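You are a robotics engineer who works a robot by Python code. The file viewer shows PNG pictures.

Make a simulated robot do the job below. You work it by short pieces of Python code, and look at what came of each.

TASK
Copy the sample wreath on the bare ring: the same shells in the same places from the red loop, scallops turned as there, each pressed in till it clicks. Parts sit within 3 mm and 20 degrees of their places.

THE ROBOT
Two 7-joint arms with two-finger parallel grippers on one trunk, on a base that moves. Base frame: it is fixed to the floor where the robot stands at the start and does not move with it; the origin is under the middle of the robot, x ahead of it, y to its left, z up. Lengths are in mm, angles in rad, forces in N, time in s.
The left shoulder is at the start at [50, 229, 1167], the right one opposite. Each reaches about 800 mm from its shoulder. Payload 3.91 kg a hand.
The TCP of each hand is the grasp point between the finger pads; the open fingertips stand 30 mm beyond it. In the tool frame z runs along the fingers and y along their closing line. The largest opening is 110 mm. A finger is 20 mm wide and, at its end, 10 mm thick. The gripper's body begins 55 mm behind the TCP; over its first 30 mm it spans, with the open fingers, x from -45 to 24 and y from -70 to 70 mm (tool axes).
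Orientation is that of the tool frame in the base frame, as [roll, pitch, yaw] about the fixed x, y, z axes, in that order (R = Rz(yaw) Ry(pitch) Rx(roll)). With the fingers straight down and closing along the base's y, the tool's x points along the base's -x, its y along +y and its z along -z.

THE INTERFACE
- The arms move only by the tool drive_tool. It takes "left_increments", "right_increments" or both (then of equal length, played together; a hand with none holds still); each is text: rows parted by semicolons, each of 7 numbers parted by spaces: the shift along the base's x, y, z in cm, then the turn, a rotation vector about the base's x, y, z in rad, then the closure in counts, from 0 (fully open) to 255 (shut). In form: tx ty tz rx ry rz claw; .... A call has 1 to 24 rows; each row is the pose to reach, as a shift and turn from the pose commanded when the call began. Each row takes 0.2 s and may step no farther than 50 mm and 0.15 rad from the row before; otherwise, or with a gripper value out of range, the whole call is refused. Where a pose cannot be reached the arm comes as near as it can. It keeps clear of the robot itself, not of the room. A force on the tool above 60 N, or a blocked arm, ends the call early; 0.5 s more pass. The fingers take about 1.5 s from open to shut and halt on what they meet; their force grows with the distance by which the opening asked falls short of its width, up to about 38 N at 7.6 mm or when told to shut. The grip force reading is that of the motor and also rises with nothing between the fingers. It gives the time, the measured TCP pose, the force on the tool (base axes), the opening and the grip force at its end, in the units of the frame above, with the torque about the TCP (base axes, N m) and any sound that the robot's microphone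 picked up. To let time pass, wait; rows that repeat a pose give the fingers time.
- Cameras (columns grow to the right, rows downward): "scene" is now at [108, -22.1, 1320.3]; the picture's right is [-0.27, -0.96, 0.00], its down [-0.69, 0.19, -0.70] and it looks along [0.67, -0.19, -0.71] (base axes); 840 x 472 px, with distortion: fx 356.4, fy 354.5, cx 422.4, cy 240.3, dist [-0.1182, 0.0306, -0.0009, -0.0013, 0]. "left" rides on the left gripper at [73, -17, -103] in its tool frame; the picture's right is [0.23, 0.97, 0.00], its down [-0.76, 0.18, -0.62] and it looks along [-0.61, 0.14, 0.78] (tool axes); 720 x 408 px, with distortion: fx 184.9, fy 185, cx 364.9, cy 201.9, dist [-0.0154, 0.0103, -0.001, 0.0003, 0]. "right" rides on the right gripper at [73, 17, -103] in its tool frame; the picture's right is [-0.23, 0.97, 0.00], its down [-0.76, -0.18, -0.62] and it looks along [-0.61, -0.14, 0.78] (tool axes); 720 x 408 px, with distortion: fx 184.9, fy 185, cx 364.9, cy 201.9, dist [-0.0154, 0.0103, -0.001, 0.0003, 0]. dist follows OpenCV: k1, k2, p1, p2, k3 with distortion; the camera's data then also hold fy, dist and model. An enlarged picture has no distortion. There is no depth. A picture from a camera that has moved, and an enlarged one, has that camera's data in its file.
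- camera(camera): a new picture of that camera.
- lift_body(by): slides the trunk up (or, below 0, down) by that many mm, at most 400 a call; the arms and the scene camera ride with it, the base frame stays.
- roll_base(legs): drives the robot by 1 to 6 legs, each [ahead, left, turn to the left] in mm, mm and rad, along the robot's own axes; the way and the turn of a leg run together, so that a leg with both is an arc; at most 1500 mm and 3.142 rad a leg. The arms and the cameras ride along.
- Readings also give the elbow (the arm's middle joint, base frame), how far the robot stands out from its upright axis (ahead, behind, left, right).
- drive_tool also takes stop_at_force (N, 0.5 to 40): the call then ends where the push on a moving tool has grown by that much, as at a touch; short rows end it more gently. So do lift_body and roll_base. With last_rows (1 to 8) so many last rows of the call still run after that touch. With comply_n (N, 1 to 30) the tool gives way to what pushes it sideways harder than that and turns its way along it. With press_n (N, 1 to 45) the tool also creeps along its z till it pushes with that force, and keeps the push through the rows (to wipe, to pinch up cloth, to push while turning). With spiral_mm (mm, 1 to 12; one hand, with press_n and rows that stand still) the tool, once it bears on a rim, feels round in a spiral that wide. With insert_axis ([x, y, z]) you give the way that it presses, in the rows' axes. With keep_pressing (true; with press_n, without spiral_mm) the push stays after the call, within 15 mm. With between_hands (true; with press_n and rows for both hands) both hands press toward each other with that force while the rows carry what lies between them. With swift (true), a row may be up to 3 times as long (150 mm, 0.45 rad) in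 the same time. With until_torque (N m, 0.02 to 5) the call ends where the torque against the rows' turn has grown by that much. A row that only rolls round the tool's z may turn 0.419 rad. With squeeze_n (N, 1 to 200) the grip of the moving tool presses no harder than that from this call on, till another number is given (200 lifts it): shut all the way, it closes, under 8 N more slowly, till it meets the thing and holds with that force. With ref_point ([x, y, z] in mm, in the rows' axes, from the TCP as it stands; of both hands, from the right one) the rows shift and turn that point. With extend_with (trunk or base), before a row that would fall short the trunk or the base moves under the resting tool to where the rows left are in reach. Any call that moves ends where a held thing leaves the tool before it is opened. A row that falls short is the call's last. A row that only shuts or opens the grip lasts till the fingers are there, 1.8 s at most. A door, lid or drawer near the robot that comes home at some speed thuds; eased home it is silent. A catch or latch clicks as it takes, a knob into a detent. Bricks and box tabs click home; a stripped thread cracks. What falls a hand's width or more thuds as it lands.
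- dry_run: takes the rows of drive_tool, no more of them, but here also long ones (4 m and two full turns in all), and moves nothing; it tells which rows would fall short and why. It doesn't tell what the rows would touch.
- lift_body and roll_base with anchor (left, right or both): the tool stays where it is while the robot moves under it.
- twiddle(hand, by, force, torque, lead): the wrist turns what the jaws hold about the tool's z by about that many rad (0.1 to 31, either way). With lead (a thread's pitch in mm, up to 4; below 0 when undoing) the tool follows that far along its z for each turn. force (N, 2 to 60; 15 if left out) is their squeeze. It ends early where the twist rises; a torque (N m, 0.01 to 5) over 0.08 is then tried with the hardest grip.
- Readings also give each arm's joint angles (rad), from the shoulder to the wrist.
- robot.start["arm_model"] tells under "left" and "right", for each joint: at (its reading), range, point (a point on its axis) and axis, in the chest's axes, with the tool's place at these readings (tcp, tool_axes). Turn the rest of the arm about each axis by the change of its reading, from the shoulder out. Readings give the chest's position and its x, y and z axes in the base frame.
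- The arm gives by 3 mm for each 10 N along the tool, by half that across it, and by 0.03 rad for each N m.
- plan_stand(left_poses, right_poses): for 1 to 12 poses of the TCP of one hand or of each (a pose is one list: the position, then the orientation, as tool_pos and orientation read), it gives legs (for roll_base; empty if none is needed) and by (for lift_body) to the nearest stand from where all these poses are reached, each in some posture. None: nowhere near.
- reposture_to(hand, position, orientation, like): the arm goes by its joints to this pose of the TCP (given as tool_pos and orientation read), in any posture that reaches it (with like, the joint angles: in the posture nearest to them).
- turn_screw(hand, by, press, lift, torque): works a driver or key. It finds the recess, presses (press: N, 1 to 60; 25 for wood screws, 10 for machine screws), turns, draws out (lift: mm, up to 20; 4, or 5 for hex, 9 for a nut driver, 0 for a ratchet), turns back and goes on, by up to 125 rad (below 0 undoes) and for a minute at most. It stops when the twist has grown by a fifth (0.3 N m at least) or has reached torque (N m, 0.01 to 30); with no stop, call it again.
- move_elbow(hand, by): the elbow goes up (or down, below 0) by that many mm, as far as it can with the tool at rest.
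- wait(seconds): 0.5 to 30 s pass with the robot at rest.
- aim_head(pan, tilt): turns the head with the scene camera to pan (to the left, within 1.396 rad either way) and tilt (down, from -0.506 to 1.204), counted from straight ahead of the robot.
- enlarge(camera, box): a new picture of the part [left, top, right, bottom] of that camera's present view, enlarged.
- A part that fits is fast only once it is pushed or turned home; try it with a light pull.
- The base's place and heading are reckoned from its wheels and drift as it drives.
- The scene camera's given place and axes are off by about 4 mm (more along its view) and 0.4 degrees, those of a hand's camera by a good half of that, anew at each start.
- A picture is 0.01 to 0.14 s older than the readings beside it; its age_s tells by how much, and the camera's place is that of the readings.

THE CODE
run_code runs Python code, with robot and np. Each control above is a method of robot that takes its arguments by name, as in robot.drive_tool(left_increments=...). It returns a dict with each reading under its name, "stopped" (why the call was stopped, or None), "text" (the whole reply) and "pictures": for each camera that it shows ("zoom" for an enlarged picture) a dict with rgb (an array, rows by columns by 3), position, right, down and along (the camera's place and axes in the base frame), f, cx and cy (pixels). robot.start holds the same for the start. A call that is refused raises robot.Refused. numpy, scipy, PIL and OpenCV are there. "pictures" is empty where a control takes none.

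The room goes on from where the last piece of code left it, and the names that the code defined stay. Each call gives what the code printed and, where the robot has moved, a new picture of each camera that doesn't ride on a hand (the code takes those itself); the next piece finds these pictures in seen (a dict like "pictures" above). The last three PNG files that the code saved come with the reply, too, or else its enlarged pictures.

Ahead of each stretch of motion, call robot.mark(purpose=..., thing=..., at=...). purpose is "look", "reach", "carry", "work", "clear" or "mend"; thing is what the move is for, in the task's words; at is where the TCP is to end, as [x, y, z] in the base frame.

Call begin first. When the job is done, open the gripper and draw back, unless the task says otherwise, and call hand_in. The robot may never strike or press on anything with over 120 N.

Request:
begin()

```text
The code runs in /workdir/runs/start0.
time_s: 0.0
left_tool_pos: [472.9, 87.0, 1075.4]
left_orientation: [-3.141, 0.002, -3.141]
left_wrist_force: [0.9, 0.6, 0.9]
left_moment: [0.03, 0.01, 0.02]
left_grip_width: 110.2
left_finger_force: 0.0
left_joint angles: [1.728, 0.459, -1.473, 1.588, -1.426, 1.733, -1.995]
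left_elbow: [331.5, 346.5, 1213.1]
right_tool_pos: [383.9, -287.7, 1088.3]
right_orientation: [-3.14, 0.001, 3.14]
right_wrist_force: [0.2, -0.3, 0.5]
right_moment: [-0.01, 0.01, 0.02]
right_grip_width: 110.1
right_finger_force: 0.1
right_joint angles: [-0.398, 2.281, 0.48, 2.023, -0.983, 1.286, -2.463]
right_elbow: [146.8, -458.1, 1348.6]
trunk travel left (down, up): [-387.0, 116.0]
robot x, y, heading: [0.9, 0.8, 0.001]
stands out: [518.0, 295.0, 411.0, 533.0]
chest position: [0.5, -0.7, 1166.8]
chest axes: [[1.0, 0.0, 0.0], [0.0, 1.0, 0.0], [0.0, 0.0, 1.0]]
head pan, tilt: [-0.274, 0.794]
at 0 s; pictures: scene
```

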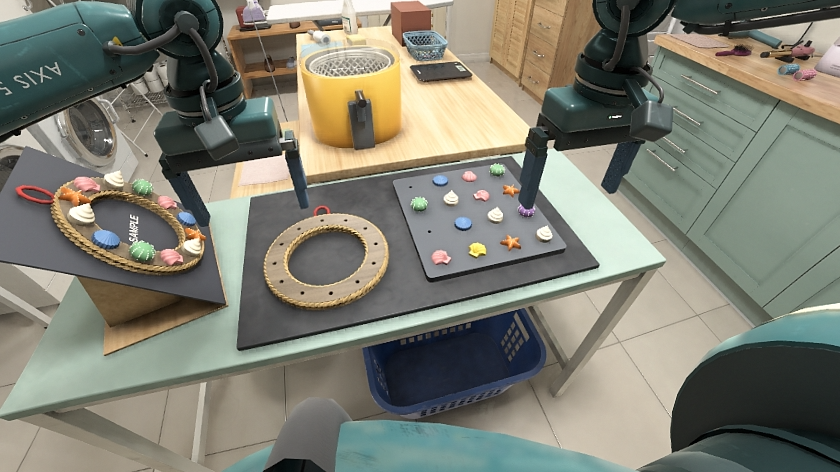

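```python
from PIL import Image
import json
print(robot.start.keys())
print(robot.start['arm_model'])
def sv(p,n): Image.fromarray(p['rgb']).save(n)
a=robot.enlarge(camera='scene',box=[0,140,230,300]); pS=a['pictures']['zoom']; sv(pS,'s.png'); print(a['text'])
a=robot.enlarge(camera='scene',box=[250,190,410,320]); pR=a['pictures']['zoom']; sv(pR,'r.png')
a=robot.enlarge(camera='scene',box=[385,145,585,290]); pT=a['pictures']['zoom']; sv(pT,'t.png')
print({k:v for k,v in pT.items() if k!='rgb'}, pT['rgb'].shape)
```

```text
dict_keys(['stopped', 'text', 'time_s', 'left_tool_pos', 'left_orientation', 'left_wrist_force', 'left_moment', 'left_grip_width', 'left_finger_force', 'left_joint angles', 'left_elbow', 'right_tool_pos', 'right_orientation', 'right_wrist_force', 'right_moment', 'right_grip_width', 'right_finger_force', 'right_joint angles', 'right_elbow', 'trunk travel left (down, up)', 'robot x, y, heading', 'stands out', 'chest position', 'chest axes', 'head pan, tilt', 'pictures', 'arm_model'])
{'left': {'at': [1.72788, 0.45902, -1.47376, 1.58738, -1.42646, 1.73311, -1.99474], 'range': [[-1.15192, 2.96706], [-0.40143, 2.56563], [-2.56563, 2.56563], [0.03491, 2.51327], [-2.86234, 2.86234], [-2.00713, 2.00713], [-3.00197, 3.00197]], 'point': [[50.0, 164.6, 0.0], [50.0, 229.0, 0.0], [132.3, 270.2, 13.0], [332.9, 348.5, 46.8], [389.7, 270.7, 65.2], [472.4, 87.2, 98.3], [472.5, 87.2, 43.3]], 'axis': [[0.0, -1.0, 0.0], [-0.1565, 0.0, 0.9877], [-0.8854, -0.4431, -0.1403], [0.1982, -0.0868, -0.9763], [-0.4057, 0.8995, -0.1623], [0.9115, 0.4113, 0.0011], [-0.0013, 0.0002, 1.0]], 'slides': [False, False, False, False, False, False, False], 'tcp': [472.7, 87.2, -91.7], 'tool_axes': [[-1.0, 0.0001, -0.0013], [0.0001, 1.0, -0.0002], [0.0013, -0.0002, -1.0]]}, 'right': {'at': [-0.39776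, 2.28045, 0.48066, 2.02319, -0.98314, 1.28596, -2.46353], 'range': [[-1.15192, 2.96706], [-0.40143, 2.56563], [-2.56563, 2.56563], [0.03491, 2.51327], [-2.86234, 2.86234], [-2.00713, 2.00713], [-3.00197, 3.00197]], 'point': [[50.0, -164.6, 0.0], [50.0, -229.0, 0.0], [73.5, -299.5, 55.9], [147.3, -458.1, 185.8], [231.9, -411.3, 169.5], [384.3, -288.4, 112.3], [384.3, -288.3, 57.3]], 'axis': [[0.0, -1.0, 0.0], [-0.922, 0.0, 0.3873], [0.2523, -0.7586, 0.6007], [-0.1658, 0.5777, 0.7992], [0.7471, 0.6026, -0.2806], [-0.6276, 0.7785, 0.0007], [-0.0001, 0.0008, -1.0]], 'slides': [False, False, False, False, False, False, False], 'tcp': [384.3, -288.2, -77.7], 'tool_axes': [[-1.0, -0.0004, 0.0001], [-0.0004, 1.0, 0.0008], [-0.0001, 0.0008, -1.0]]}}
2.63 times; it has an f, cx and cy of its own
{'position': array([ 108. ,  -22.1, 1320.3]), 'right': array([-0.2712, -0.9625,  0.    ]), 'down': array([-0.6869,  0.1935, -0.7005]), 'along': array([ 0.6743, -0.19  , -0.7136]), 'f': 1123.7, 'cx': 213.9, 'cy': 312.1, 'age_s': 0.029} (475, 840, 3)
at 0 s; pictures: s.png, r.png, t.png
```

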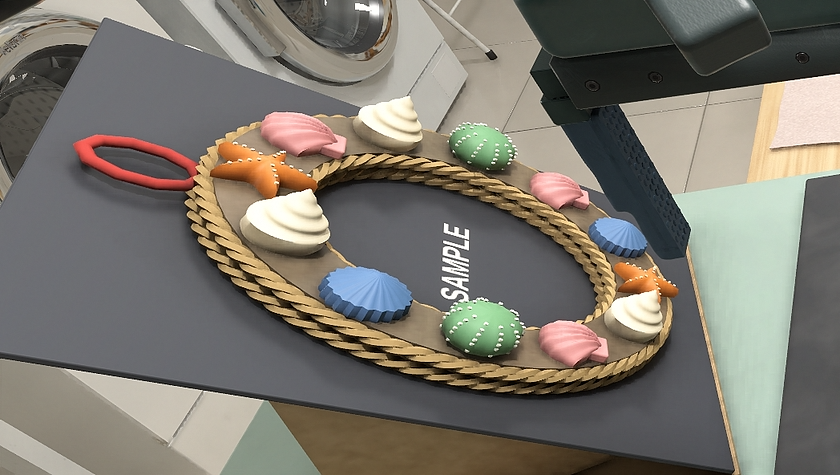

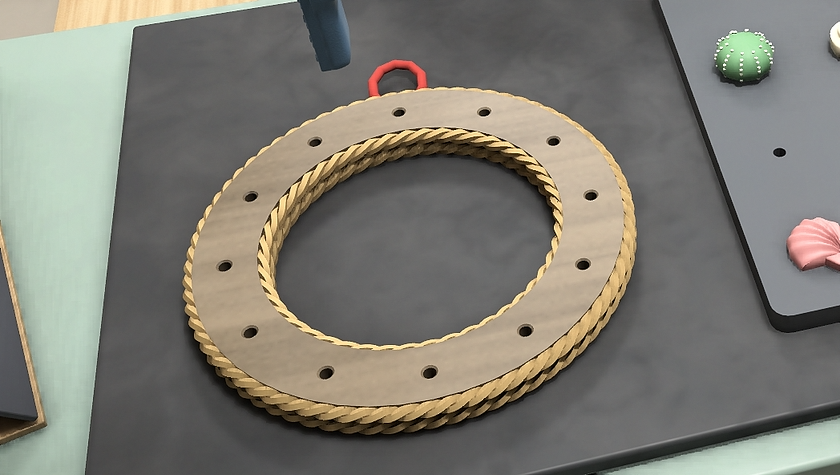

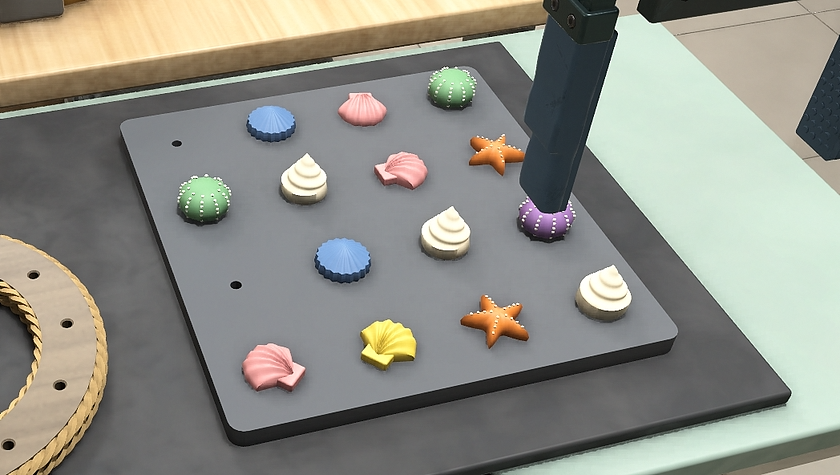

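```python
pL=robot.camera(camera='left')['pictures']['left']; sv(pL,'l.png')
pRt=robot.camera(camera='right')['pictures']['right']; sv(pRt,'rr.png')
p0=robot.camera(camera='scene')['pictures']['scene']
for p in (pL,pRt,p0,pS,pR): print({k:v for k,v in p.items() if k!='rgb'})
```

```text
{'position': array([ 398.2,   68.1, 1178.2]), 'right': array([-2.266e-01,  9.740e-01, -3.000e-04]), 'down': array([0.7604, 0.1772, 0.6247]), 'along': array([ 0.6085,  0.1414, -0.7808]), 'f': 184.9, 'cx': 364.9, 'cy': 201.9, 'fy': 185.0, 'dist': array([-0.0154,  0.0103, -0.001 ,  0.0003,  0.    ]), 'model': 'radial', 'age_s': 0.051}
{'position': array([ 310.9, -270.6, 1190.7]), 'right': array([2.260e-01, 9.741e-01, 9.000e-04]), 'down': array([ 0.7624, -0.1775,  0.6223]), 'along': array([ 0.6064, -0.14  , -0.7827]), 'f': 184.9, 'cx': 364.9, 'cy': 201.9, 'fy': 185.0, 'dist': array([-0.0154,  0.0103, -0.001 ,  0.0003,  0.    ]), 'model': 'radial', 'age_s': 0.042}
{'position': array([ 108. ,  -22.1, 1320.3]), 'right': array([-0.2712, -0.9625,  0.    ]), 'down': array([-0.6869,  0.1935, -0.7005]), 'along': array([ 0.6743, -0.19  , -0.7136]), 'f': 356.4, 'cx': 422.4, 'cy': 240.3, 'fy': 354.5, 'dist': array([-0.1182,  0.0306, -0.0009, -0.0013,  0.    ]), 'model': 'radial', 'age_s': 0.029}
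{'position': array([ 108. ,  -22.1, 1320.3]), 'right': array([-0.2712, -0.9625,  0.    ]), 'down': array([-0.6869,  0.1935, -0.7005]), 'along': array([ 0.6743, -0.19  , -0.7136]), 'f': 936.0, 'cx': 1269.8, 'cy': 295.6, 'age_s': 0.029}
{'position': array([ 108. ,  -22.1, 1320.3]), 'right': array([-0.2712, -0.9625,  0.    ]), 'down': array([-0.6869,  0.1935, -0.7005]), 'along': array([ 0.6743, -0.19  , -0.7136]), 'f': 1254.4, 'cx': 754.9, 'cy': 182.7, 'age_s': 0.029}
at 0 s; pictures: l.png, rr.png
```

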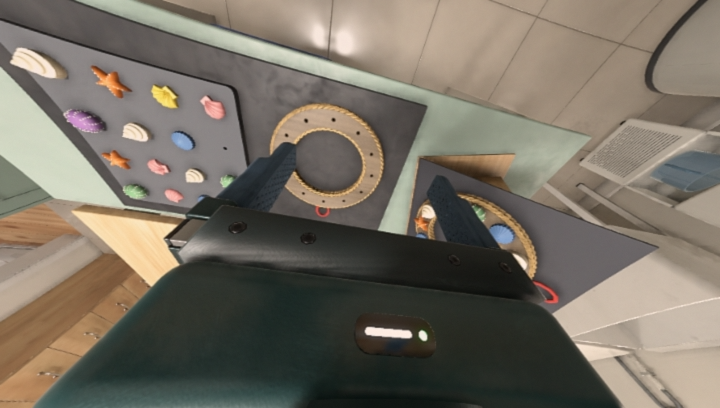

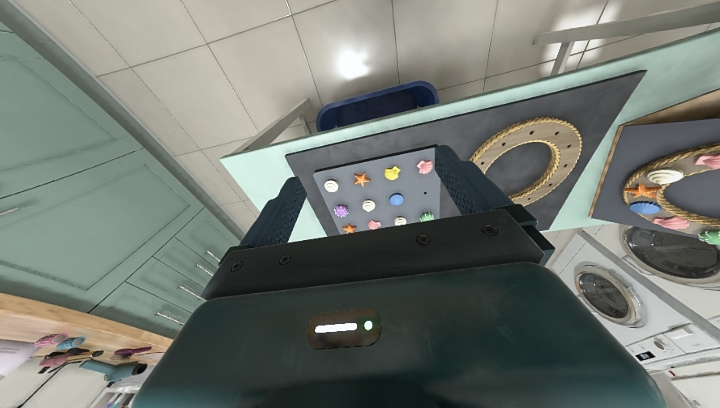

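```python
def enl(cam,box,n=None):
    p=robot.enlarge(camera=cam,box=box)['pictures']['zoom']
    if n: sv(p,n)
    return p
zLr=enl('left',[260,95,400,225],'a.png')
zRr=enl('right',[460,105,595,215],'b.png')
zRs=enl('right',[600,130,720,260],'c.png')
for p in (zLr,zRr,zRs): print({k:v for k,v in p.items() if k!='rgb'},p['rgb'].shape)
```

```text
{'position': array([ 398.2,   68.1, 1178.2]), 'right': array([-2.266e-01,  9.740e-01, -3.000e-04]), 'down': array([0.7604, 0.1772, 0.6247]), 'along': array([ 0.6085,  0.1414, -0.7808]), 'f': 583.1, 'cx': 470.6, 'cy': 338.0, 'age_s': 0.051} (411, 720, 3)
{'position': array([ 310.9, -270.6, 1190.7]), 'right': array([2.260e-01, 9.741e-01, 9.000e-04]), 'down': array([ 0.7624, -0.1775,  0.6223]), 'along': array([ 0.6064, -0.14  , -0.7827]), 'f': 688.6, 'cx': -245.6, 'cy': 361.7, 'age_s': 0.042} (411, 720, 3)
{'position': array([ 310.9, -270.6, 1190.7]), 'right': array([2.260e-01, 9.741e-01, 9.000e-04]), 'down': array([ 0.7624, -0.1775,  0.6223]), 'along': array([ 0.6064, -0.14  , -0.7827]), 'f': 588.2, 'cx': -438.6, 'cy': 226.2, 'age_s': 0.042} (411, 720, 3)
at 0 s; pictures: a.png, b.png, c.png
```

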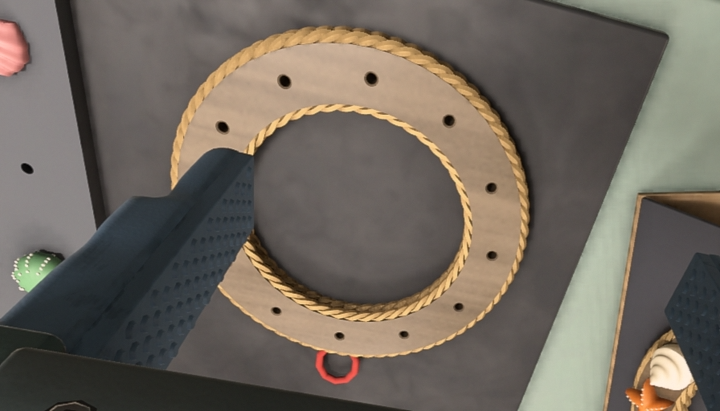

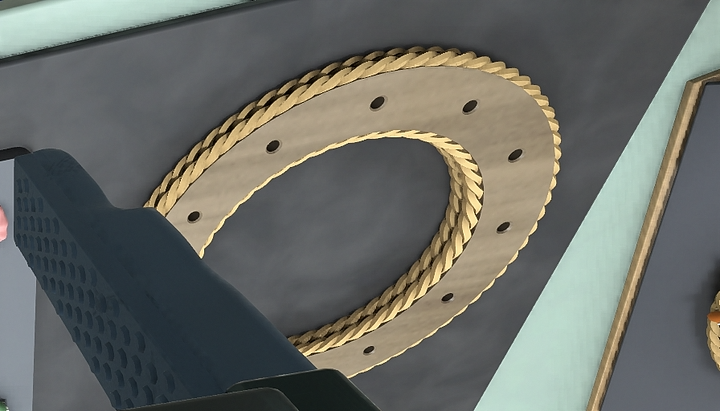

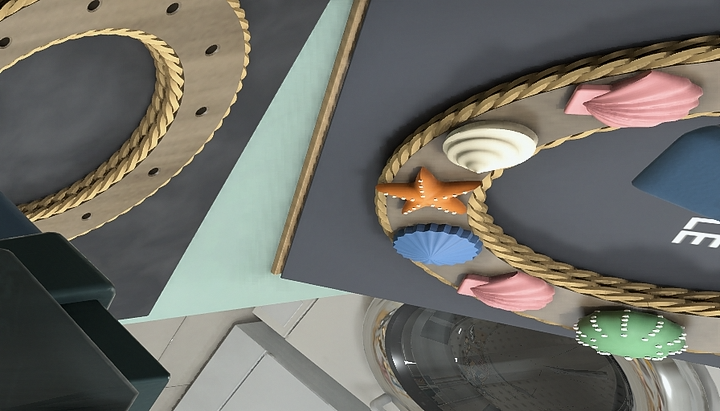

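```python
import cv2
from scipy.optimize import least_squares
from scipy.spatial.transform import Rotation as Rot
np.set_printoptions(precision=2,suppress=True,linewidth=150)
def ray(p,uv):
    u,v=uv
    if 'dist' in p:
        K=np.array([[p['f'],0,p['cx']],[0,p['fy'],p['cy']],[0,0,1.]])
        x,y=cv2.undistortPointsIter(np.array([[[u,v]]],float),K,np.array(p['dist'],float),None,None,(3,50,1e-9))[0,0]
    else:
        x=(u-p['cx'])/p['f'];y=(v-p['cy'])/p['f']
    d=x*np.array(p['right'])+y*np.array(p['down'])+np.array(p['along'])
    return np.array(p['position'],float),d/np.linalg.norm(d)
def onz(p,uv,z):
    o,d=ray(p,uv); return o+d*(z-o[2])/d[2]
def proj(p,X):
    X=np.atleast_2d(np.array(X,float))-np.array(p['position'])
    M=np.array([p['right'],p['down'],p['along']]).T
    c=np.linalg.solve(M,X.T).T
    if 'dist' in p:
        K=np.array([[p['f'],0,p['cx']],[0,p['fy'],p['cy']],[0,0,1.]])
        return cv2.projectPoints(c,np.zeros(3),np.zeros(3),K,np.array(p['dist'],float))[0][:,0].squeeze()
    return np.stack([c[:,0]/c[:,2]*p['f']+p['cx'],c[:,1]/c[:,2]*p['f']+p['cy']],1).squeeze()
def tri(obs):
    A=np.zeros((3,3));b=np.zeros(3);rs=[]
    for p,uv in obs:
        o,d=ray(p,uv);P=np.eye(3)-np.outer(d,d);A+=P;b+=P@o;rs.append((o,P))
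    X=np.linalg.solve(A,b)
    return X,[round(float(np.linalg.norm(P@(X-o))),2) for o,P in rs]
def hole(p,uv,r=16,frac=0.25):
    g=cv2.cvtColor(p['rgb'],cv2.COLOR_RGB2GRAY).astype(float)
    u,v=int(round(uv[0])),int(round(uv[1]))
    w=g[v-r:v+r+1,u-r:u+r+1]
    bg=np.median(w);mn=w.min()
    m=(w<bg-frac*(bg-mn)).astype(np.uint8)
    n,lab,st,ce=cv2.connectedComponentsWithStats(m)
    sm=cv2.GaussianBlur(w,(0,0),1.5)
    yy,xx=np.mgrid[-r:r+1,-r:r+1]
    sm[xx**2+yy**2>(0.7*r)**2]=999
    i=lab[np.unravel_index(sm.argmin(),w.shape)]
    return np.array([ce[i][0]+u-r,ce[i][1]+v-r]),st[i][2:]
# holes index 0 at loop, clockwise from above
hs={0:(399,112),1:(484,112),2:(553,141),3:(590,195),4:(583,264),5:(526,330),6:(430,373),7:(326,373),8:(250,331),9:(224,265),10:(251,196),11:(315,142)}
hl={0:(339,336),1:(276,310),5:(222,127),6:(284,81),7:(371,78),8:(448,120),9:(491,187),10:(491,255),11:(458,307)}
hl={1:(276,310),0:(339,336),11:(403,334),10:(458,307),9:(491,255),8:(491,187),7:(448,120),6:(371,78),5:(284,81),4:(222,127)}
hr={4:(194,216),5:(273,146),6:(377,102),7:(470,106),8:(515,154),9:(503,227),10:(447,297),11:(369,349)}
HS={k:hole(pR,v)[0] for k,v in hs.items()}
HL={k:hole(zLr,v,12)[0] for k,v in hl.items()}
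HR={k:hole(zRr,v,12)[0] for k,v in hr.items()}
for k in range(12):
    obs=[(pR,HS[k])]
    if k in HL: obs.append((zLr,HL[k]))
    if k in HR: obs.append((zRr,HR[k]))
    if len(obs)>1: print(k,*tri(obs), tri(obs[1:]) if len(obs)==3 else '')
```

```text
0 [703.81  31.76 812.73] [0.81, 0.81] 
1 [688.12 -17.44 814.75] [0.95, 0.95] 
4 [555.83 -54.3  810.76] [1.72, 1.18, 0.88] (array([555.49, -55.32, 811.14]), [0.45, 0.45])
5 [519.59 -17.69 810.65] [1.44, 1.1, 0.87] (array([519.31, -18.54, 810.79]), [0.6, 0.6])
6 [506.53  32.13 810.39] [0.93, 0.99, 0.79] (array([506.34,  31.64, 810.27]), [0.75, 0.75])
7 [520.33  82.04 810.16] [0.67, 0.91, 0.68] (array([520.2,  81.8, 809.9]), [0.72, 0.72])
8 [557.36 118.64 809.64] [0.44, 0.71, 0.48] (array([557.31, 118.61, 809.33]), [0.56, 0.56])
9 [607.87 132.22 809.21] [0.39, 0.46, 0.25] (array([607.83, 132.2 , 808.95]), [0.3, 0.3])
10 [657.83 118.69 809.01] [0.35, 0.2, 0.23] (array([657.71, 118.51, 809.  ]), [0.12, 0.12])
11 [694.27  81.97 808.9 ] [0.71, 0.62, 0.33] (array([693.87,  81.41, 809.24]), [0.28, 0.28])
at 0 s; pictures: none, as the robot has not moved
```

```python
zLt=enl('left',[0,35,255,215],'a.png')
zRt=enl('right',[305,145,455,240],'b.png')
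zLs=enl('left',[405,185,570,310],'c.png')
for p in (zLt,zRt): print({k:v for k,v in p.items() if k!='rgb'},p['rgb'].shape)
```

```text
{'position': array([ 398.2,   68.1, 1178.2]), 'right': array([-0.23,  0.97, -0.  ]), 'down': array([0.76, 0.18, 0.62]), 'along': array([ 0.61,  0.14, -0.78]), 'f': 421.6, 'cx': 830.2, 'cy': 380.7, 'age_s': 0.051} (411, 720, 3)
{'position': array([ 310.9, -270.6, 1190.7]), 'right': array([0.23, 0.97, 0.  ]), 'down': array([ 0.76, -0.18,  0.62]), 'along': array([ 0.61, -0.14, -0.78]), 'f': 798.4, 'cx': 294.4, 'cy': 246.0, 'age_s': 0.042} (411, 720, 3)
at 0 s; pictures: a.png, b.png, c.png
```

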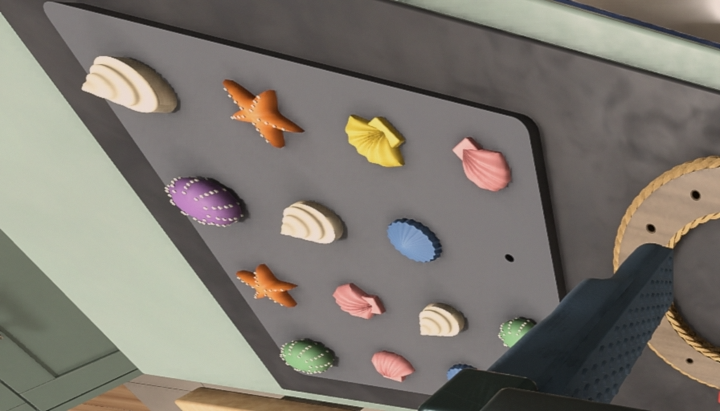

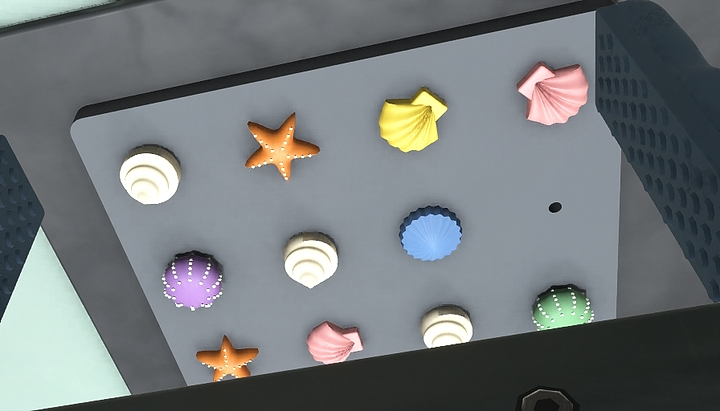

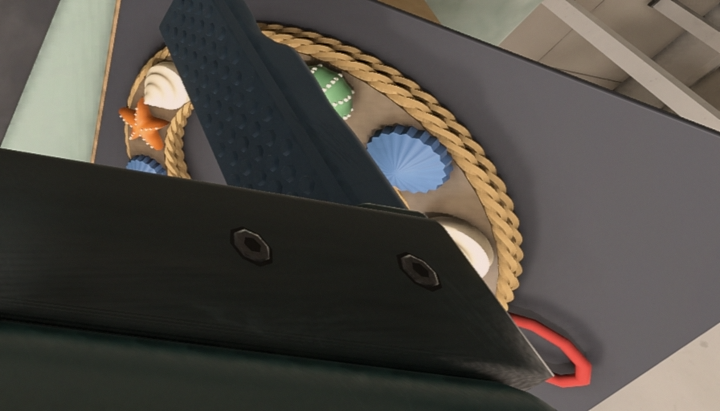

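```python
zS1=enl('scene',[50,160,130,205],'a.png')
zS2=enl('scene',[130,180,210,225],'b.png')
zS3=enl('scene',[130,230,210,275],'c.png')
for p in (zS1,zS2,zS3): print({k:v for k,v in p.items() if k!='rgb'},p['rgb'].shape)
```

```text
{'position': array([ 108. ,  -22.1, 1320.3]), 'right': array([-0.27, -0.96,  0.  ]), 'down': array([-0.69,  0.19, -0.7 ]), 'along': array([ 0.67, -0.19, -0.71]), 'f': 3006.8, 'cx': 3493.8, 'cy': 774.3, 'age_s': 0.029} (475, 840, 3)
{'position': array([ 108. ,  -22.1, 1320.3]), 'right': array([-0.27, -0.96,  0.  ]), 'down': array([-0.69,  0.19, -0.7 ]), 'along': array([ 0.67, -0.19, -0.71]), 'f': 3177.6, 'cx': 2809.5, 'cy': 598.3, 'age_s': 0.029} (475, 840, 3)
{'position': array([ 108. ,  -22.1, 1320.3]), 'right': array([-0.27, -0.96,  0.  ]), 'down': array([-0.69,  0.19, -0.7 ]), 'along': array([ 0.67, -0.19, -0.71]), 'f': 3190.1, 'cx': 2817.3, 'cy': 116.5, 'age_s': 0.029} (475, 840, 3)
at 0 s; pictures: a.png, b.png, c.png
```

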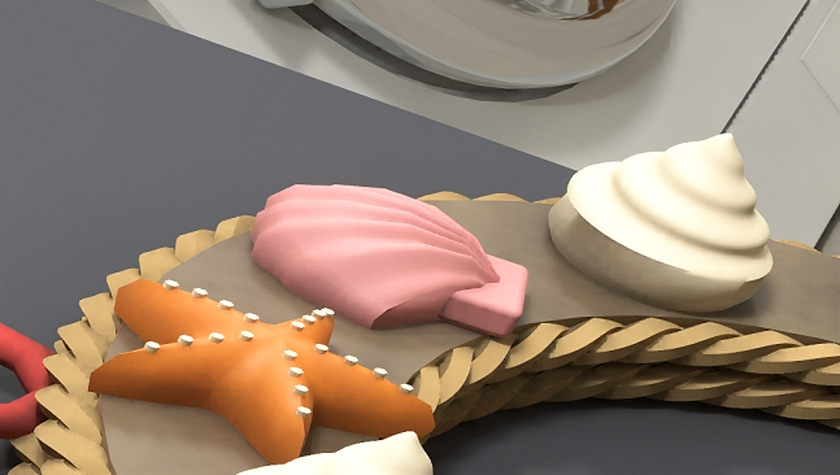

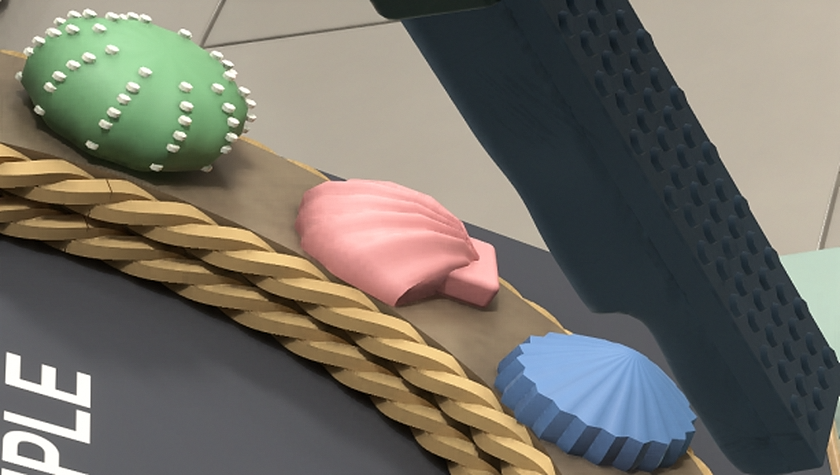

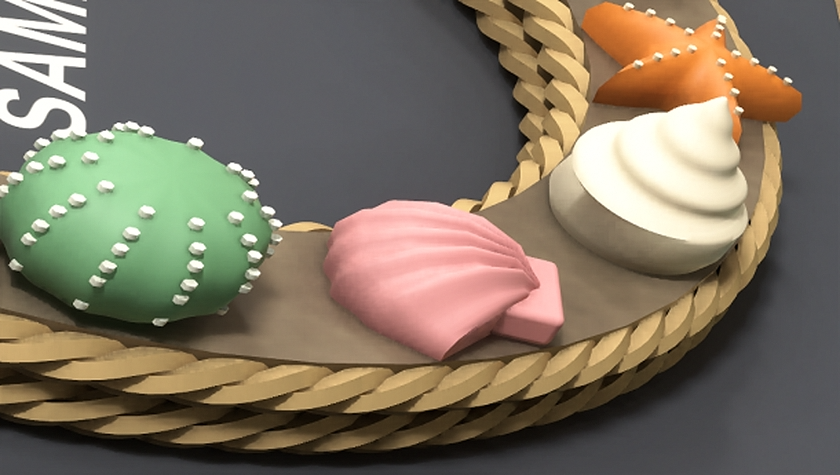

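```python
sc={0:(259,168),1:(299,134),2:(388,128),3:(482,147),4:(556,191),5:(617,238),6:(643,280),7:(633,320),8:(570,343),9:(482,328),10:(366,294),11:(285,227)}
def ringpt(k,R=100): 
    a=-np.radians(30*k); return np.array([R*np.cos(a),R*np.sin(a),0])
sr={7:(490,146),6:(428,196),5:(437,245),4:(510,291),3:(631,335),8:(640,99)}
def res(x):
    Rm=Rot.from_rotvec(x[:3]).as_matrix()
    r=[proj(pS,Rm@ringpt(k)+x[3:])-np.array(v) for k,v in sc.items()]
    r+=[0.5*(proj(zRs,Rm@ringpt(k)+x[3:])-np.array(v)) for k,v in sr.items()]
    return np.concatenate(r)
x0=np.r_[(Rot.from_euler('z',90,degrees=True)*Rot.from_euler('y',-45,degrees=True)).as_rotvec(),600,300,950]
s=least_squares(res,x0); print(s.x,np.abs(s.fun).max()); Rs=Rot.from_rotvec(s.x[:3]).as_matrix(); Cs=s.x[3:]; print(Rs)
def rect(p,C,ex,ey,hw,hh,s=3):
    # image up = ex, image left = ey
    vv,uu=np.mgrid[0:int(2*hh*s),0:int(2*hw*s)]
    X=np.array(C)+((hh-vv/s)[...,None]*np.array(ex))+((hw-uu/s)[...,None]*np.array(ey))
    uv=proj(p,X.reshape(-1,3)).reshape(vv.shape+(2,)).astype(np.float32)
    return cv2.remap(p['rgb'],uv[...,0],uv[...,1],cv2.INTER_CUBIC)
Image.fromarray(rect(pS,Cs,Rs[:,0],Rs[:,1],150,170,2.6)).save('a.png')
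Image.fromarray(rect(zRs,Cs,Rs[:,0],Rs[:,1],150,170,2.6)).save('b.png')
h1=[(pT,hole(pT,(236,285),12,.5)[0]),(zLt,hole(zLt,(509,258),10,.5)[0]),(zRt,hole(zRt,(555,207),12,.5)[0])]
print(tri(h1),tri(h1[1:]))
zt=tri(h1)[0][2]
print(onz(pT,hole(pT,(176,143),12,.5)[0],zt),onz(pT,h1[0][1],zt))
Image.fromarray(rect(pT,[600,-270,zt+6],[1,0,0],[0,1,0],170,170,2.6)).save('c.png')
```

```text
[  0.8   -0.62   1.7  673.26 341.68 924.  ] 4.7980710910528614
[[-0.16 -0.97  0.2 ]
 [ 0.61 -0.26 -0.75]
 [ 0.77 -0.    0.63]]
(array([ 613.9 , -181.69,  807.08]), [2.32, 1.4, 1.11]) (array([ 613.54, -182.88,  807.8 ]), [0.17, 0.17])
[ 771.71 -179.74  807.08] [ 613.39 -179.26  807.08]
at 0 s; pictures: a.png, b.png, c.png
```

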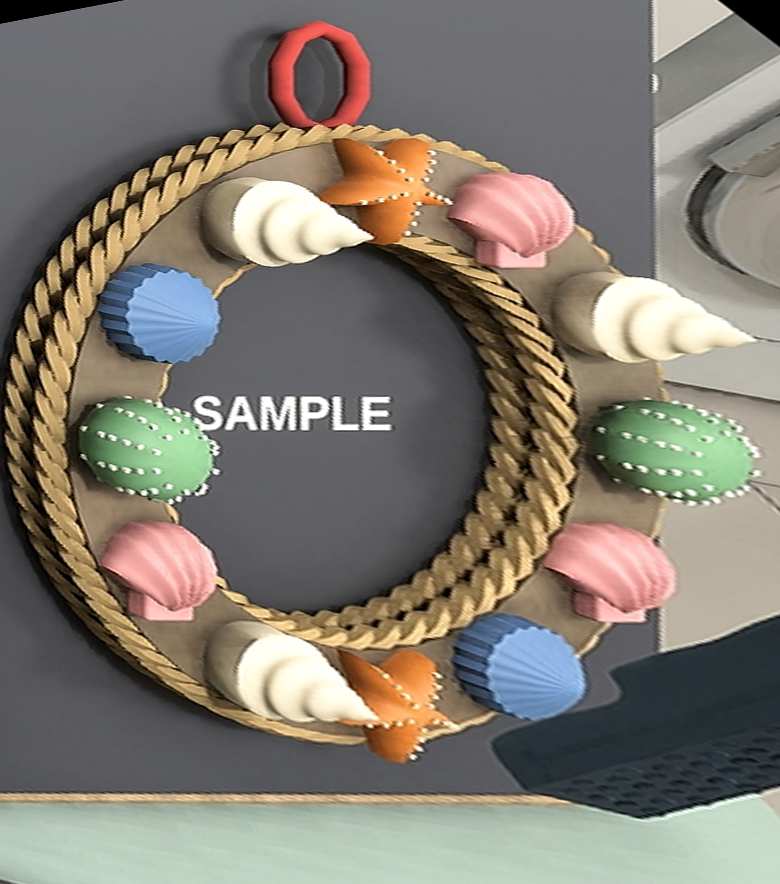

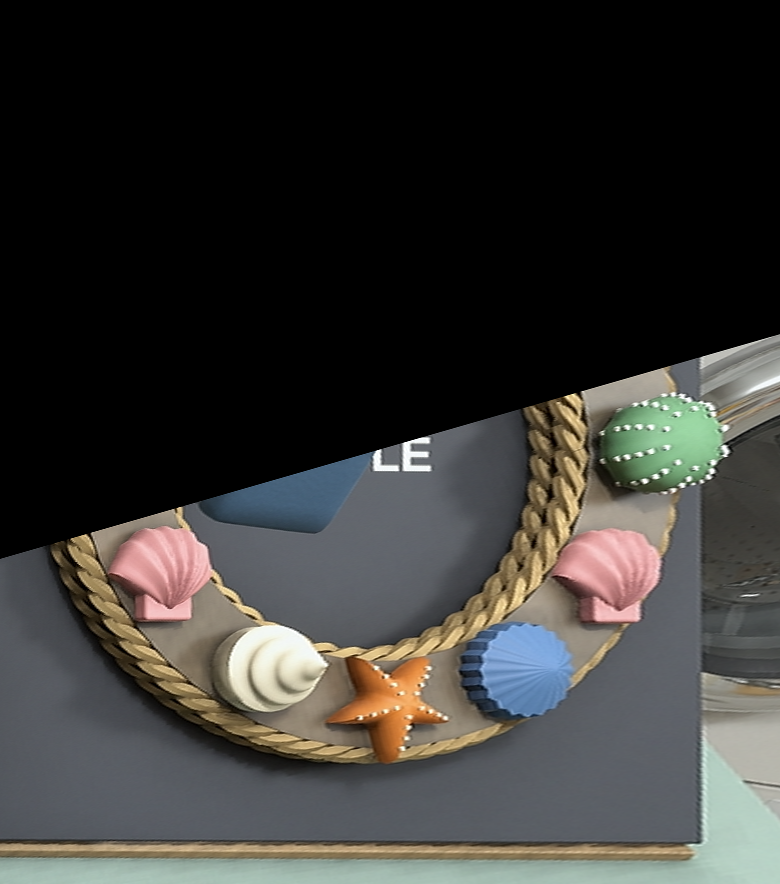

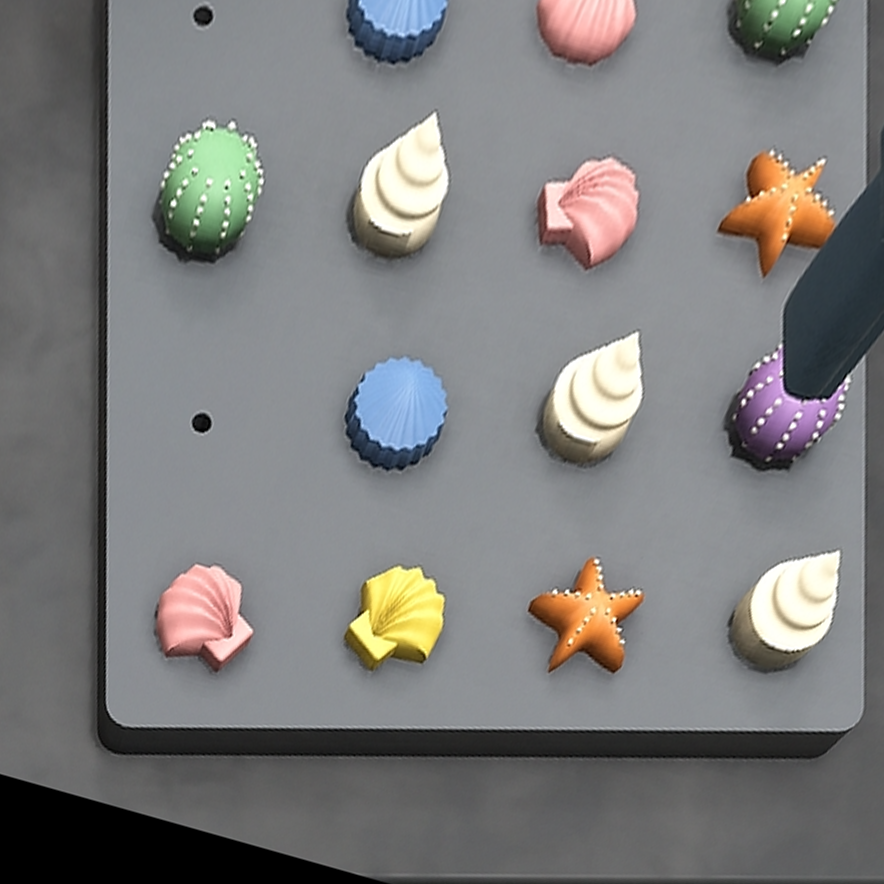

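```python
print('table corner',tri([(p0,(666,261)),(pRt,(220,158))]))
print('mat corner',tri([(p0,(599,265)),(pRt,(286,156))]))
print('table corner L',onz(p0,(0,414),785))
print('basket',tri([(p0,(546,360)),(pRt,(318,112))]),tri([(p0,(385,412)),(pRt,(432,83))]))
for z in (0,250,300): print(z,onz(p0,(470,398),z))
def ori(yaw): # fingers down, yaw = turn about z from the start pose
    return [np.pi,0,np.pi+yaw]
poses=[[772,-404,838]+ori(0),[772,-256,838]+ori(0),[535,-182,838]+ori(0.5),[535,-404,838]+ori(0),[707,32,840]+ori(1.2),[694,82,840]+ori(1.6),[657,119,840]+ori(0),[607,132,840]+ori(0),[507,32,840]+ori(1.3),[772,-330,838]+ori(1.57),[694,-18,840]+ori(0)]
a=robot.plan_stand(right_poses=poses); print(a['text'])
Image.fromarray(rect(pT,[655,-293,zt+6],[1,0,0],[0,1,0],150,160,3)).save('c.png')
Image.fromarray(rect(zRt,[655,-293,zt+6],[1,0,0],[0,1,0],150,160,3)).save('b.png')
```

```text
table corner (array([ 422.29, -657.48,  772.45]), [1.56, 1.56])
mat corner (array([ 451.26, -494.82,  780.23]), [0.33, 0.33])
table corner L [426.4  559.96 785.  ]
basket (array([ 453.82, -505.79,  333.79]), [3.86, 3.86]) (array([466.09, -12.16, 262.7 ]), [0.63, 0.63])
0 [ 520.45 -320.78    0.  ]
250 [ 442.35 -264.22  250.  ]
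300 [ 426.73 -252.91  300.  ]
legs: [[150.0, 75.0, 0.0], [0.0, 0.0, 0.524]]
by: -100.0
at 0 s; pictures: scene, c.png, b.png
```

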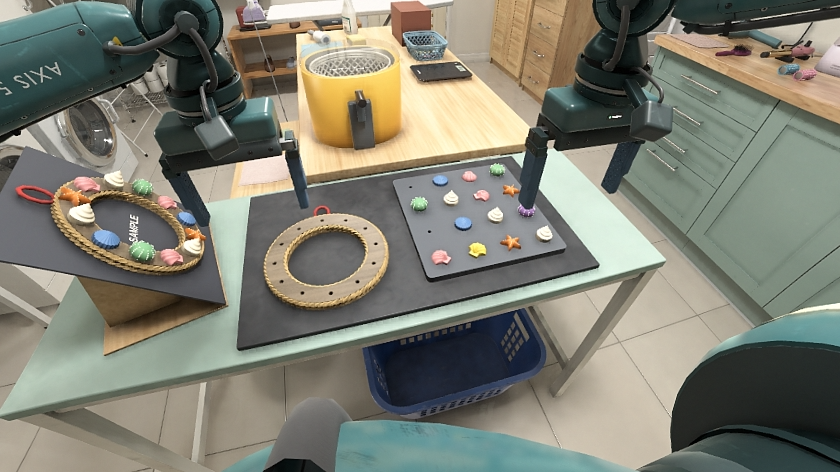

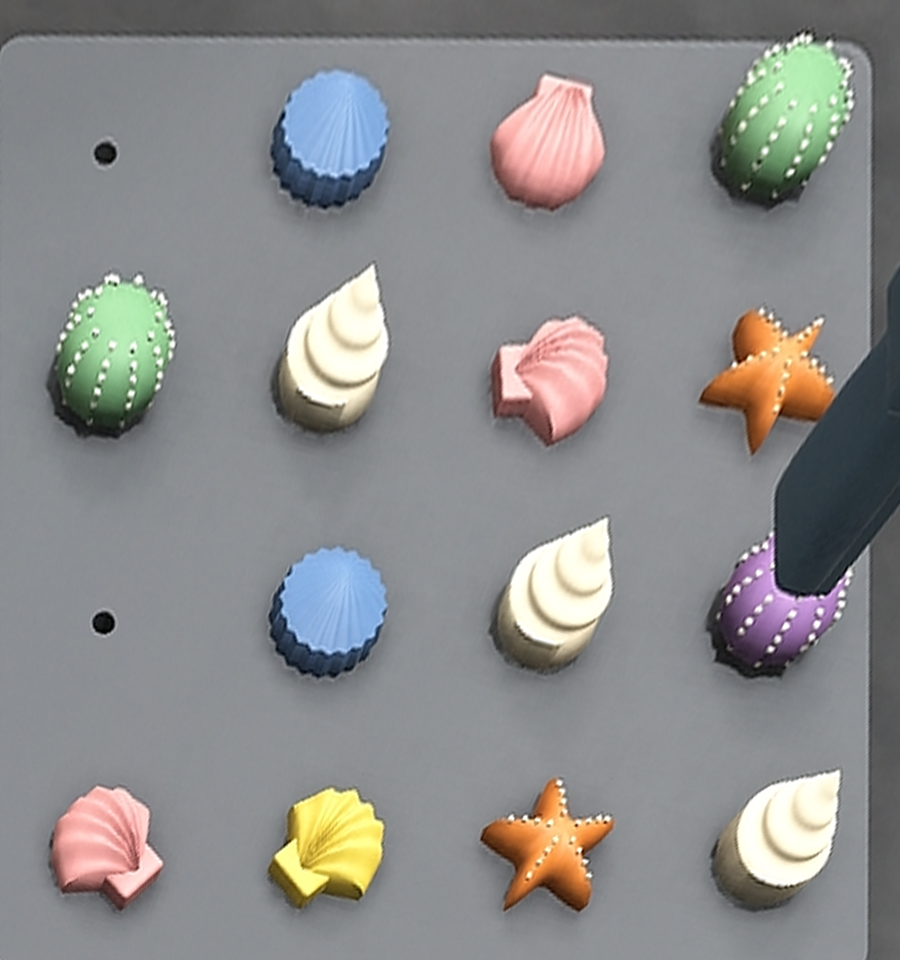

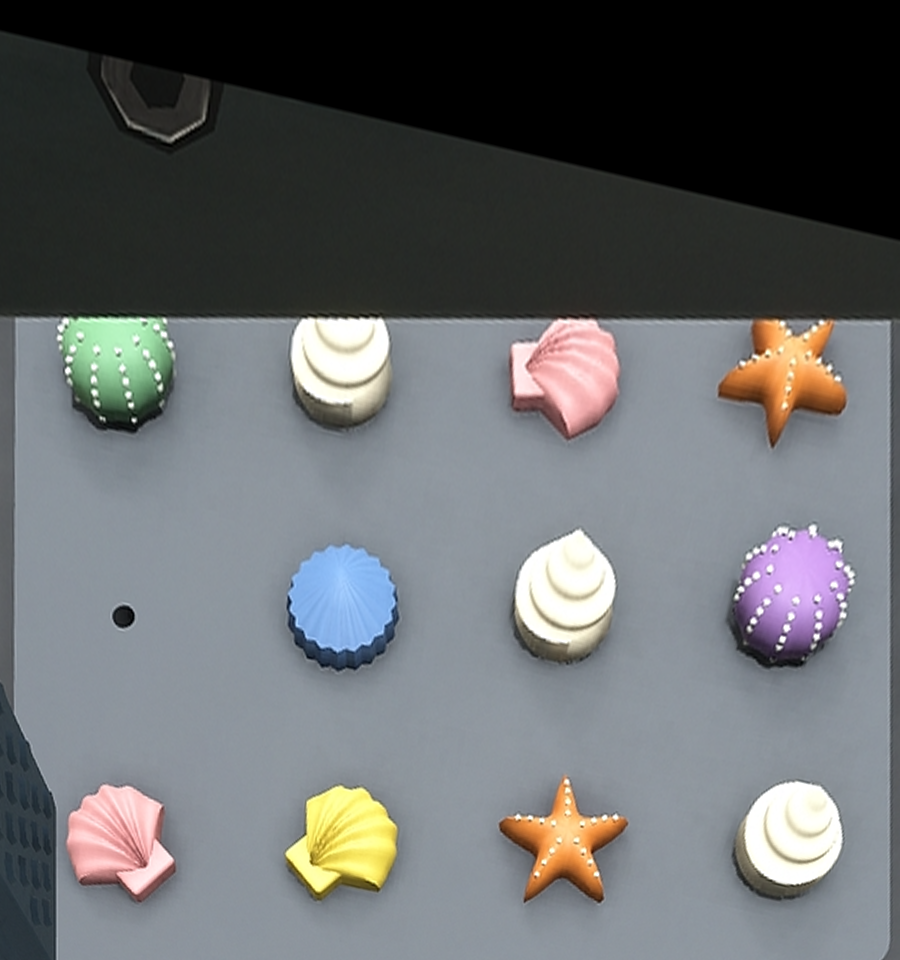

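```python
def fmt(rows): return '; '.join(' '.join(f'{v:.4f}' for v in r[:6])+f' {int(round(r[6]))}' for r in rows)
def ease(n):
    t=np.arange(1,n+1)/n
    return 0.5*t+0.5*(3*t**2-2*t**3)
def line(d,rv=(0,0,0),c0=0,c1=0,n=None):
    d=np.array(d,float);rv=np.array(rv,float)
    if n is None: n=int(max(2,np.ceil(np.linalg.norm(d)*1.25/42),np.ceil(np.linalg.norm(rv)*1.25/0.14)))
    return [np.r_[d*s/10,rv*s,c0+(c1-c0)*s] for s in ease(n)]
rowsL=line([250-473,320-87,1130-1075])
print(robot.dry_run(left_increments=fmt(rowsL))['text'])
AM=robot.start['arm_model']
def fk(side,q):
    m=AM[side];R=np.eye(3);t=np.zeros(3);pts=[]
    for i in range(7):
        p=np.array(m['point'][i]);pts.append(R@p+t)
        Ri=Rot.from_rotvec(np.array(m['axis'][i])/np.linalg.norm(m['axis'][i])*(q[i]-m['at'][i])).as_matrix()
        t=R@(p-Ri@p)+t;R=R@Ri
    return R@np.array(m['tcp'])+t,R@np.array(m['tool_axes']).T,pts
q=list(AM['right']['at'])
for e in (0.035,0.2,0.4,0.6,0.8,1.0,2.5):
    q[3]=e;P=fk('right',q)[2];print(e,np.linalg.norm(P[5]-P[1]))
# test the stand 180 ahead, 90 down by shifting the poses instead
poses=[[772,-404,838]+ori(-1),[772,-404,900]+ori(-1),[772,-256,838]+ori(-.5),[535,-182,838]+ori(0.7),[535,-404,838]+ori(-1),[707,32,840]+ori(-1.57),[694,82,840]+ori(-1),[694,82,900]+ori(-1),[657,119,840]+ori(-.5),[607,132,840]+ori(0),[507,32,840]+ori(-1.57),[772,-330,838]+ori(-0.17),[694,-18,840]+ori(-3.14)]
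sh=[[p[0]-180,p[1],p[2]+90]+p[3:] for p in poses]
print(robot.plan_stand(right_poses=sh)['text'])
```

```text
every row is in reach
0.035 610.5131065586704
0.2 610.8592441668395
0.4 605.7113005025714
0.6 594.5129707938308
0.8 577.3762425364689
1.0 554.4725046095916
2.5 230.53624024761672
Traceback (most recent call last):
  File "code9", line 26, in <module>
    print(robot.plan_stand(right_poses=sh)['text'])
          ~~~~~~~~~~~~~~~~^^^^^^^^^^^^^^^^
Refused: right_poses must be a list of 1 to 12 entries
at 0 s; pictures: scene
```

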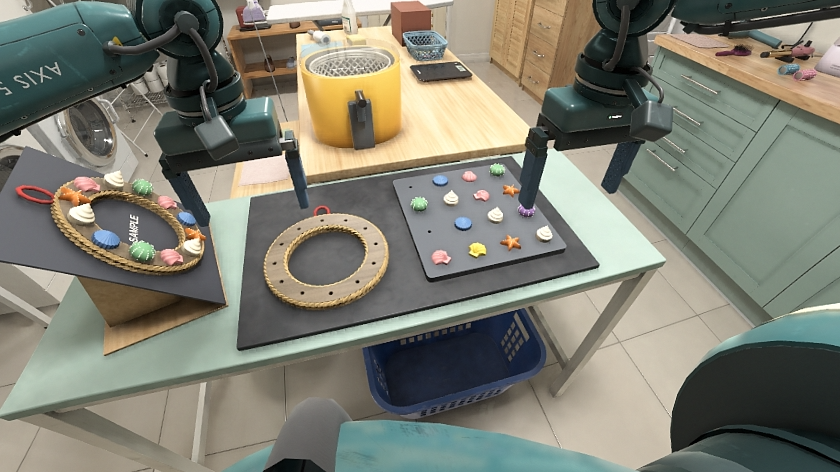

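```python
for dx,dy,dz in ((180,0,90),(170,0,90),(160,0,90),(180,0,40),(180,0,0)):
    sh=[[p[0]-dx,p[1]-dy,p[2]+dz]+p[3:] for p in poses[1:]]
    print(dx,dy,dz,robot.plan_stand(right_poses=sh)['text'])
```

```text
180 0 90 legs: [[75.0, 0.0, 0.0], [0.0, 0.0, 0.262]]
by: 100.0
170 0 90 legs: [[75.0, 0.0, 0.0], [0.0, 0.0, 0.262]]
by: 100.0
160 0 90 legs: [[150.0, 75.0, 0.0]]
by: 100.0
180 0 40 legs: [[150.0, 75.0, 0.0]]
by: 100.0
180 0 0 legs: [[75.0, 75.0, 0.0], [0.0, 0.0, 0.262]]
by: 0.0
at 0 s; pictures: scene
```

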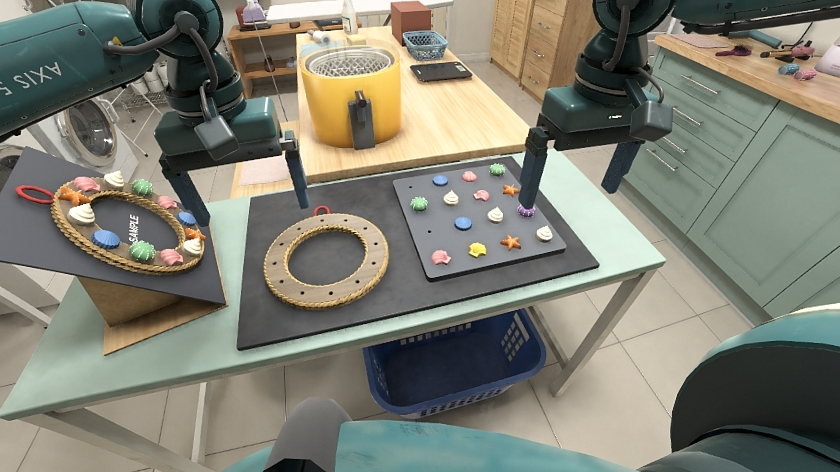

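```python
cur=np.array(robot.start['right_tool_pos'])
dx,dy,dz=180,0,90
for p in poses:
    s_=[p[0]-dx,p[1]-dy,p[2]+dz]+p[3:]
    t=robot.plan_stand(right_poses=[s_])['text'].replace('\n',' ')
    d=robot.dry_run(right_increments=fmt([np.r_[(np.array(s_[:3])-cur)/10,0,0,p[5]-np.pi,0]]))['text']
    print(p[:3],round(p[5]-np.pi,2),t,'|',d)
```

```text
[772, -404, 838] -1.0 legs: [[75.0, -75.0, 0.0]] by: 0.0 | right hand would fall short: row 1 (row 1: joint 1, 2 at its end (1 is at the shoulder); short by 27.0 mm and 0.087 rad; another posture of the arm reaches the last pose; with extend_with the robot looks for a place from which the rows are in reach)
[772, -404, 900] -1.0 legs: [[75.0, -75.0, 0.0]] by: 0.0 | every row is in reach
[772, -256, 838] -0.5 legs: [[75.0, 0.0, 0.0]] by: 0.0 | right hand would fall short: row 1 (row 1: joint 1, 2 at its end (1 is at the shoulder); short by 55.0 mm and 0.105 rad; another posture of the arm reaches the last pose; with extend_with the robot looks for a place from which the rows are in reach)
[535, -182, 838] 0.7 legs: [] by: 0.0 | every row is in reach
[535, -404, 838] -1.0 legs: [] by: 0.0 | every row is in reach
[707, 32, 840] -1.57 legs: [[0.0, 0.0, 0.262]] by: 0.0 | right hand would fall short: row 1 (row 1: joint 1, 2 at its end (1 is at the shoulder); short by 199.0 mm and 0.803 rad; the last pose is in reach with the trunk moved by 100.0 mm; with extend_with the robot looks for a place from which the rows are in reach)
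[694, 82, 840] -1.0 legs: [[75.0, 75.0, 0.0]] by: 100.0 | right hand would fall short: row 1 (row 1: joint 1, 2 at its end (1 is at the shoulder); short by 237.0 mm and 0.541 rad; no clear posture reaches the last pose from here; it does with the base 0.0 mm ahead and 100.0 to the left; it does with the tool turned by [-0.105, -0.506, 0.0] rad about the base axes; with extend_with the robot looks for a place from which the rows are in reach)
[694, 82, 900] -1.0 legs: [[75.0, 75.0, 0.0]] by: -100.0 | right hand would fall short: row 1 (row 1: joint 1, 2 at its end (1 is at the shoulder); short by 222.0 mm and 0.541 rad; no clear posture reaches the last pose from here; it does with the base 0.0 mm ahead and 100.0 to the left; it does with the tool turned by [0.436, 0.279, 0.0] rad about the base axes; with extend_with the robot looks for a place from which the rows are in reach)
[657, 119, 840] -0.5 legs: [[75.0, 75.0, 0.0]] by: 0.0 | right hand would fall short: row 1 (row 1: joint 1, 2 at its end (1 is at the shoulder); short by 257.0 mm and 0.297 rad; no clear posture reaches the last pose from here; it does with the base 100.0 mm ahead and 0.0 to the left; it does with the tool turned by [0.14, -0.506, 0.0] rad about the base axes; with extend_with the robot looks for a place from which the rows are in reach)
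[607, 132, 840] 0.0 legs: [[75.0, 0.0, 0.0]] by: 0.0 | right hand would fall short: row 1 (row 1: joint 1, 2 at its end (1 is at the shoulder); short by 257.0 mm and 0.0 rad; the last pose is in reach with the trunk moved by 100.0 mm; with extend_with the robot looks for a place from which the rows are in reach)
[507, 32, 840] -1.57 legs: [] by: 0.0 | right hand would fall short: row 1 (row 1: joint 1, 2 at its end (1 is at the shoulder); short by 147.0 mm and 0.646 rad; another posture of the arm reaches the last pose; with extend_with the robot looks for a place from which the rows are in reach)
[772, -330, 838] -0.17 legs: [[75.0, 0.0, 0.0]] by: 0.0 | right hand would fall short: row 1 (row 1: joint 1, 2 at its end (1 is at the shoulder); short by 33.0 mm and 0.017 rad; another posture of the arm reaches the last pose; with extend_with the robot looks for a place from which the rows are in reach)
[694, -18, 840] -3.14 legs: [[75.0, 0.0, 0.0]] by: 0.0 | right hand would fall short: row 1 (row 1: joint 1, 2 at its end (1 is at the shoulder); short by 150.0 mm and 1.379 rad; another posture of the arm reaches the last pose; with extend_with the robot looks for a place from which the rows are in reach)
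at 0 s; pictures: scene
```

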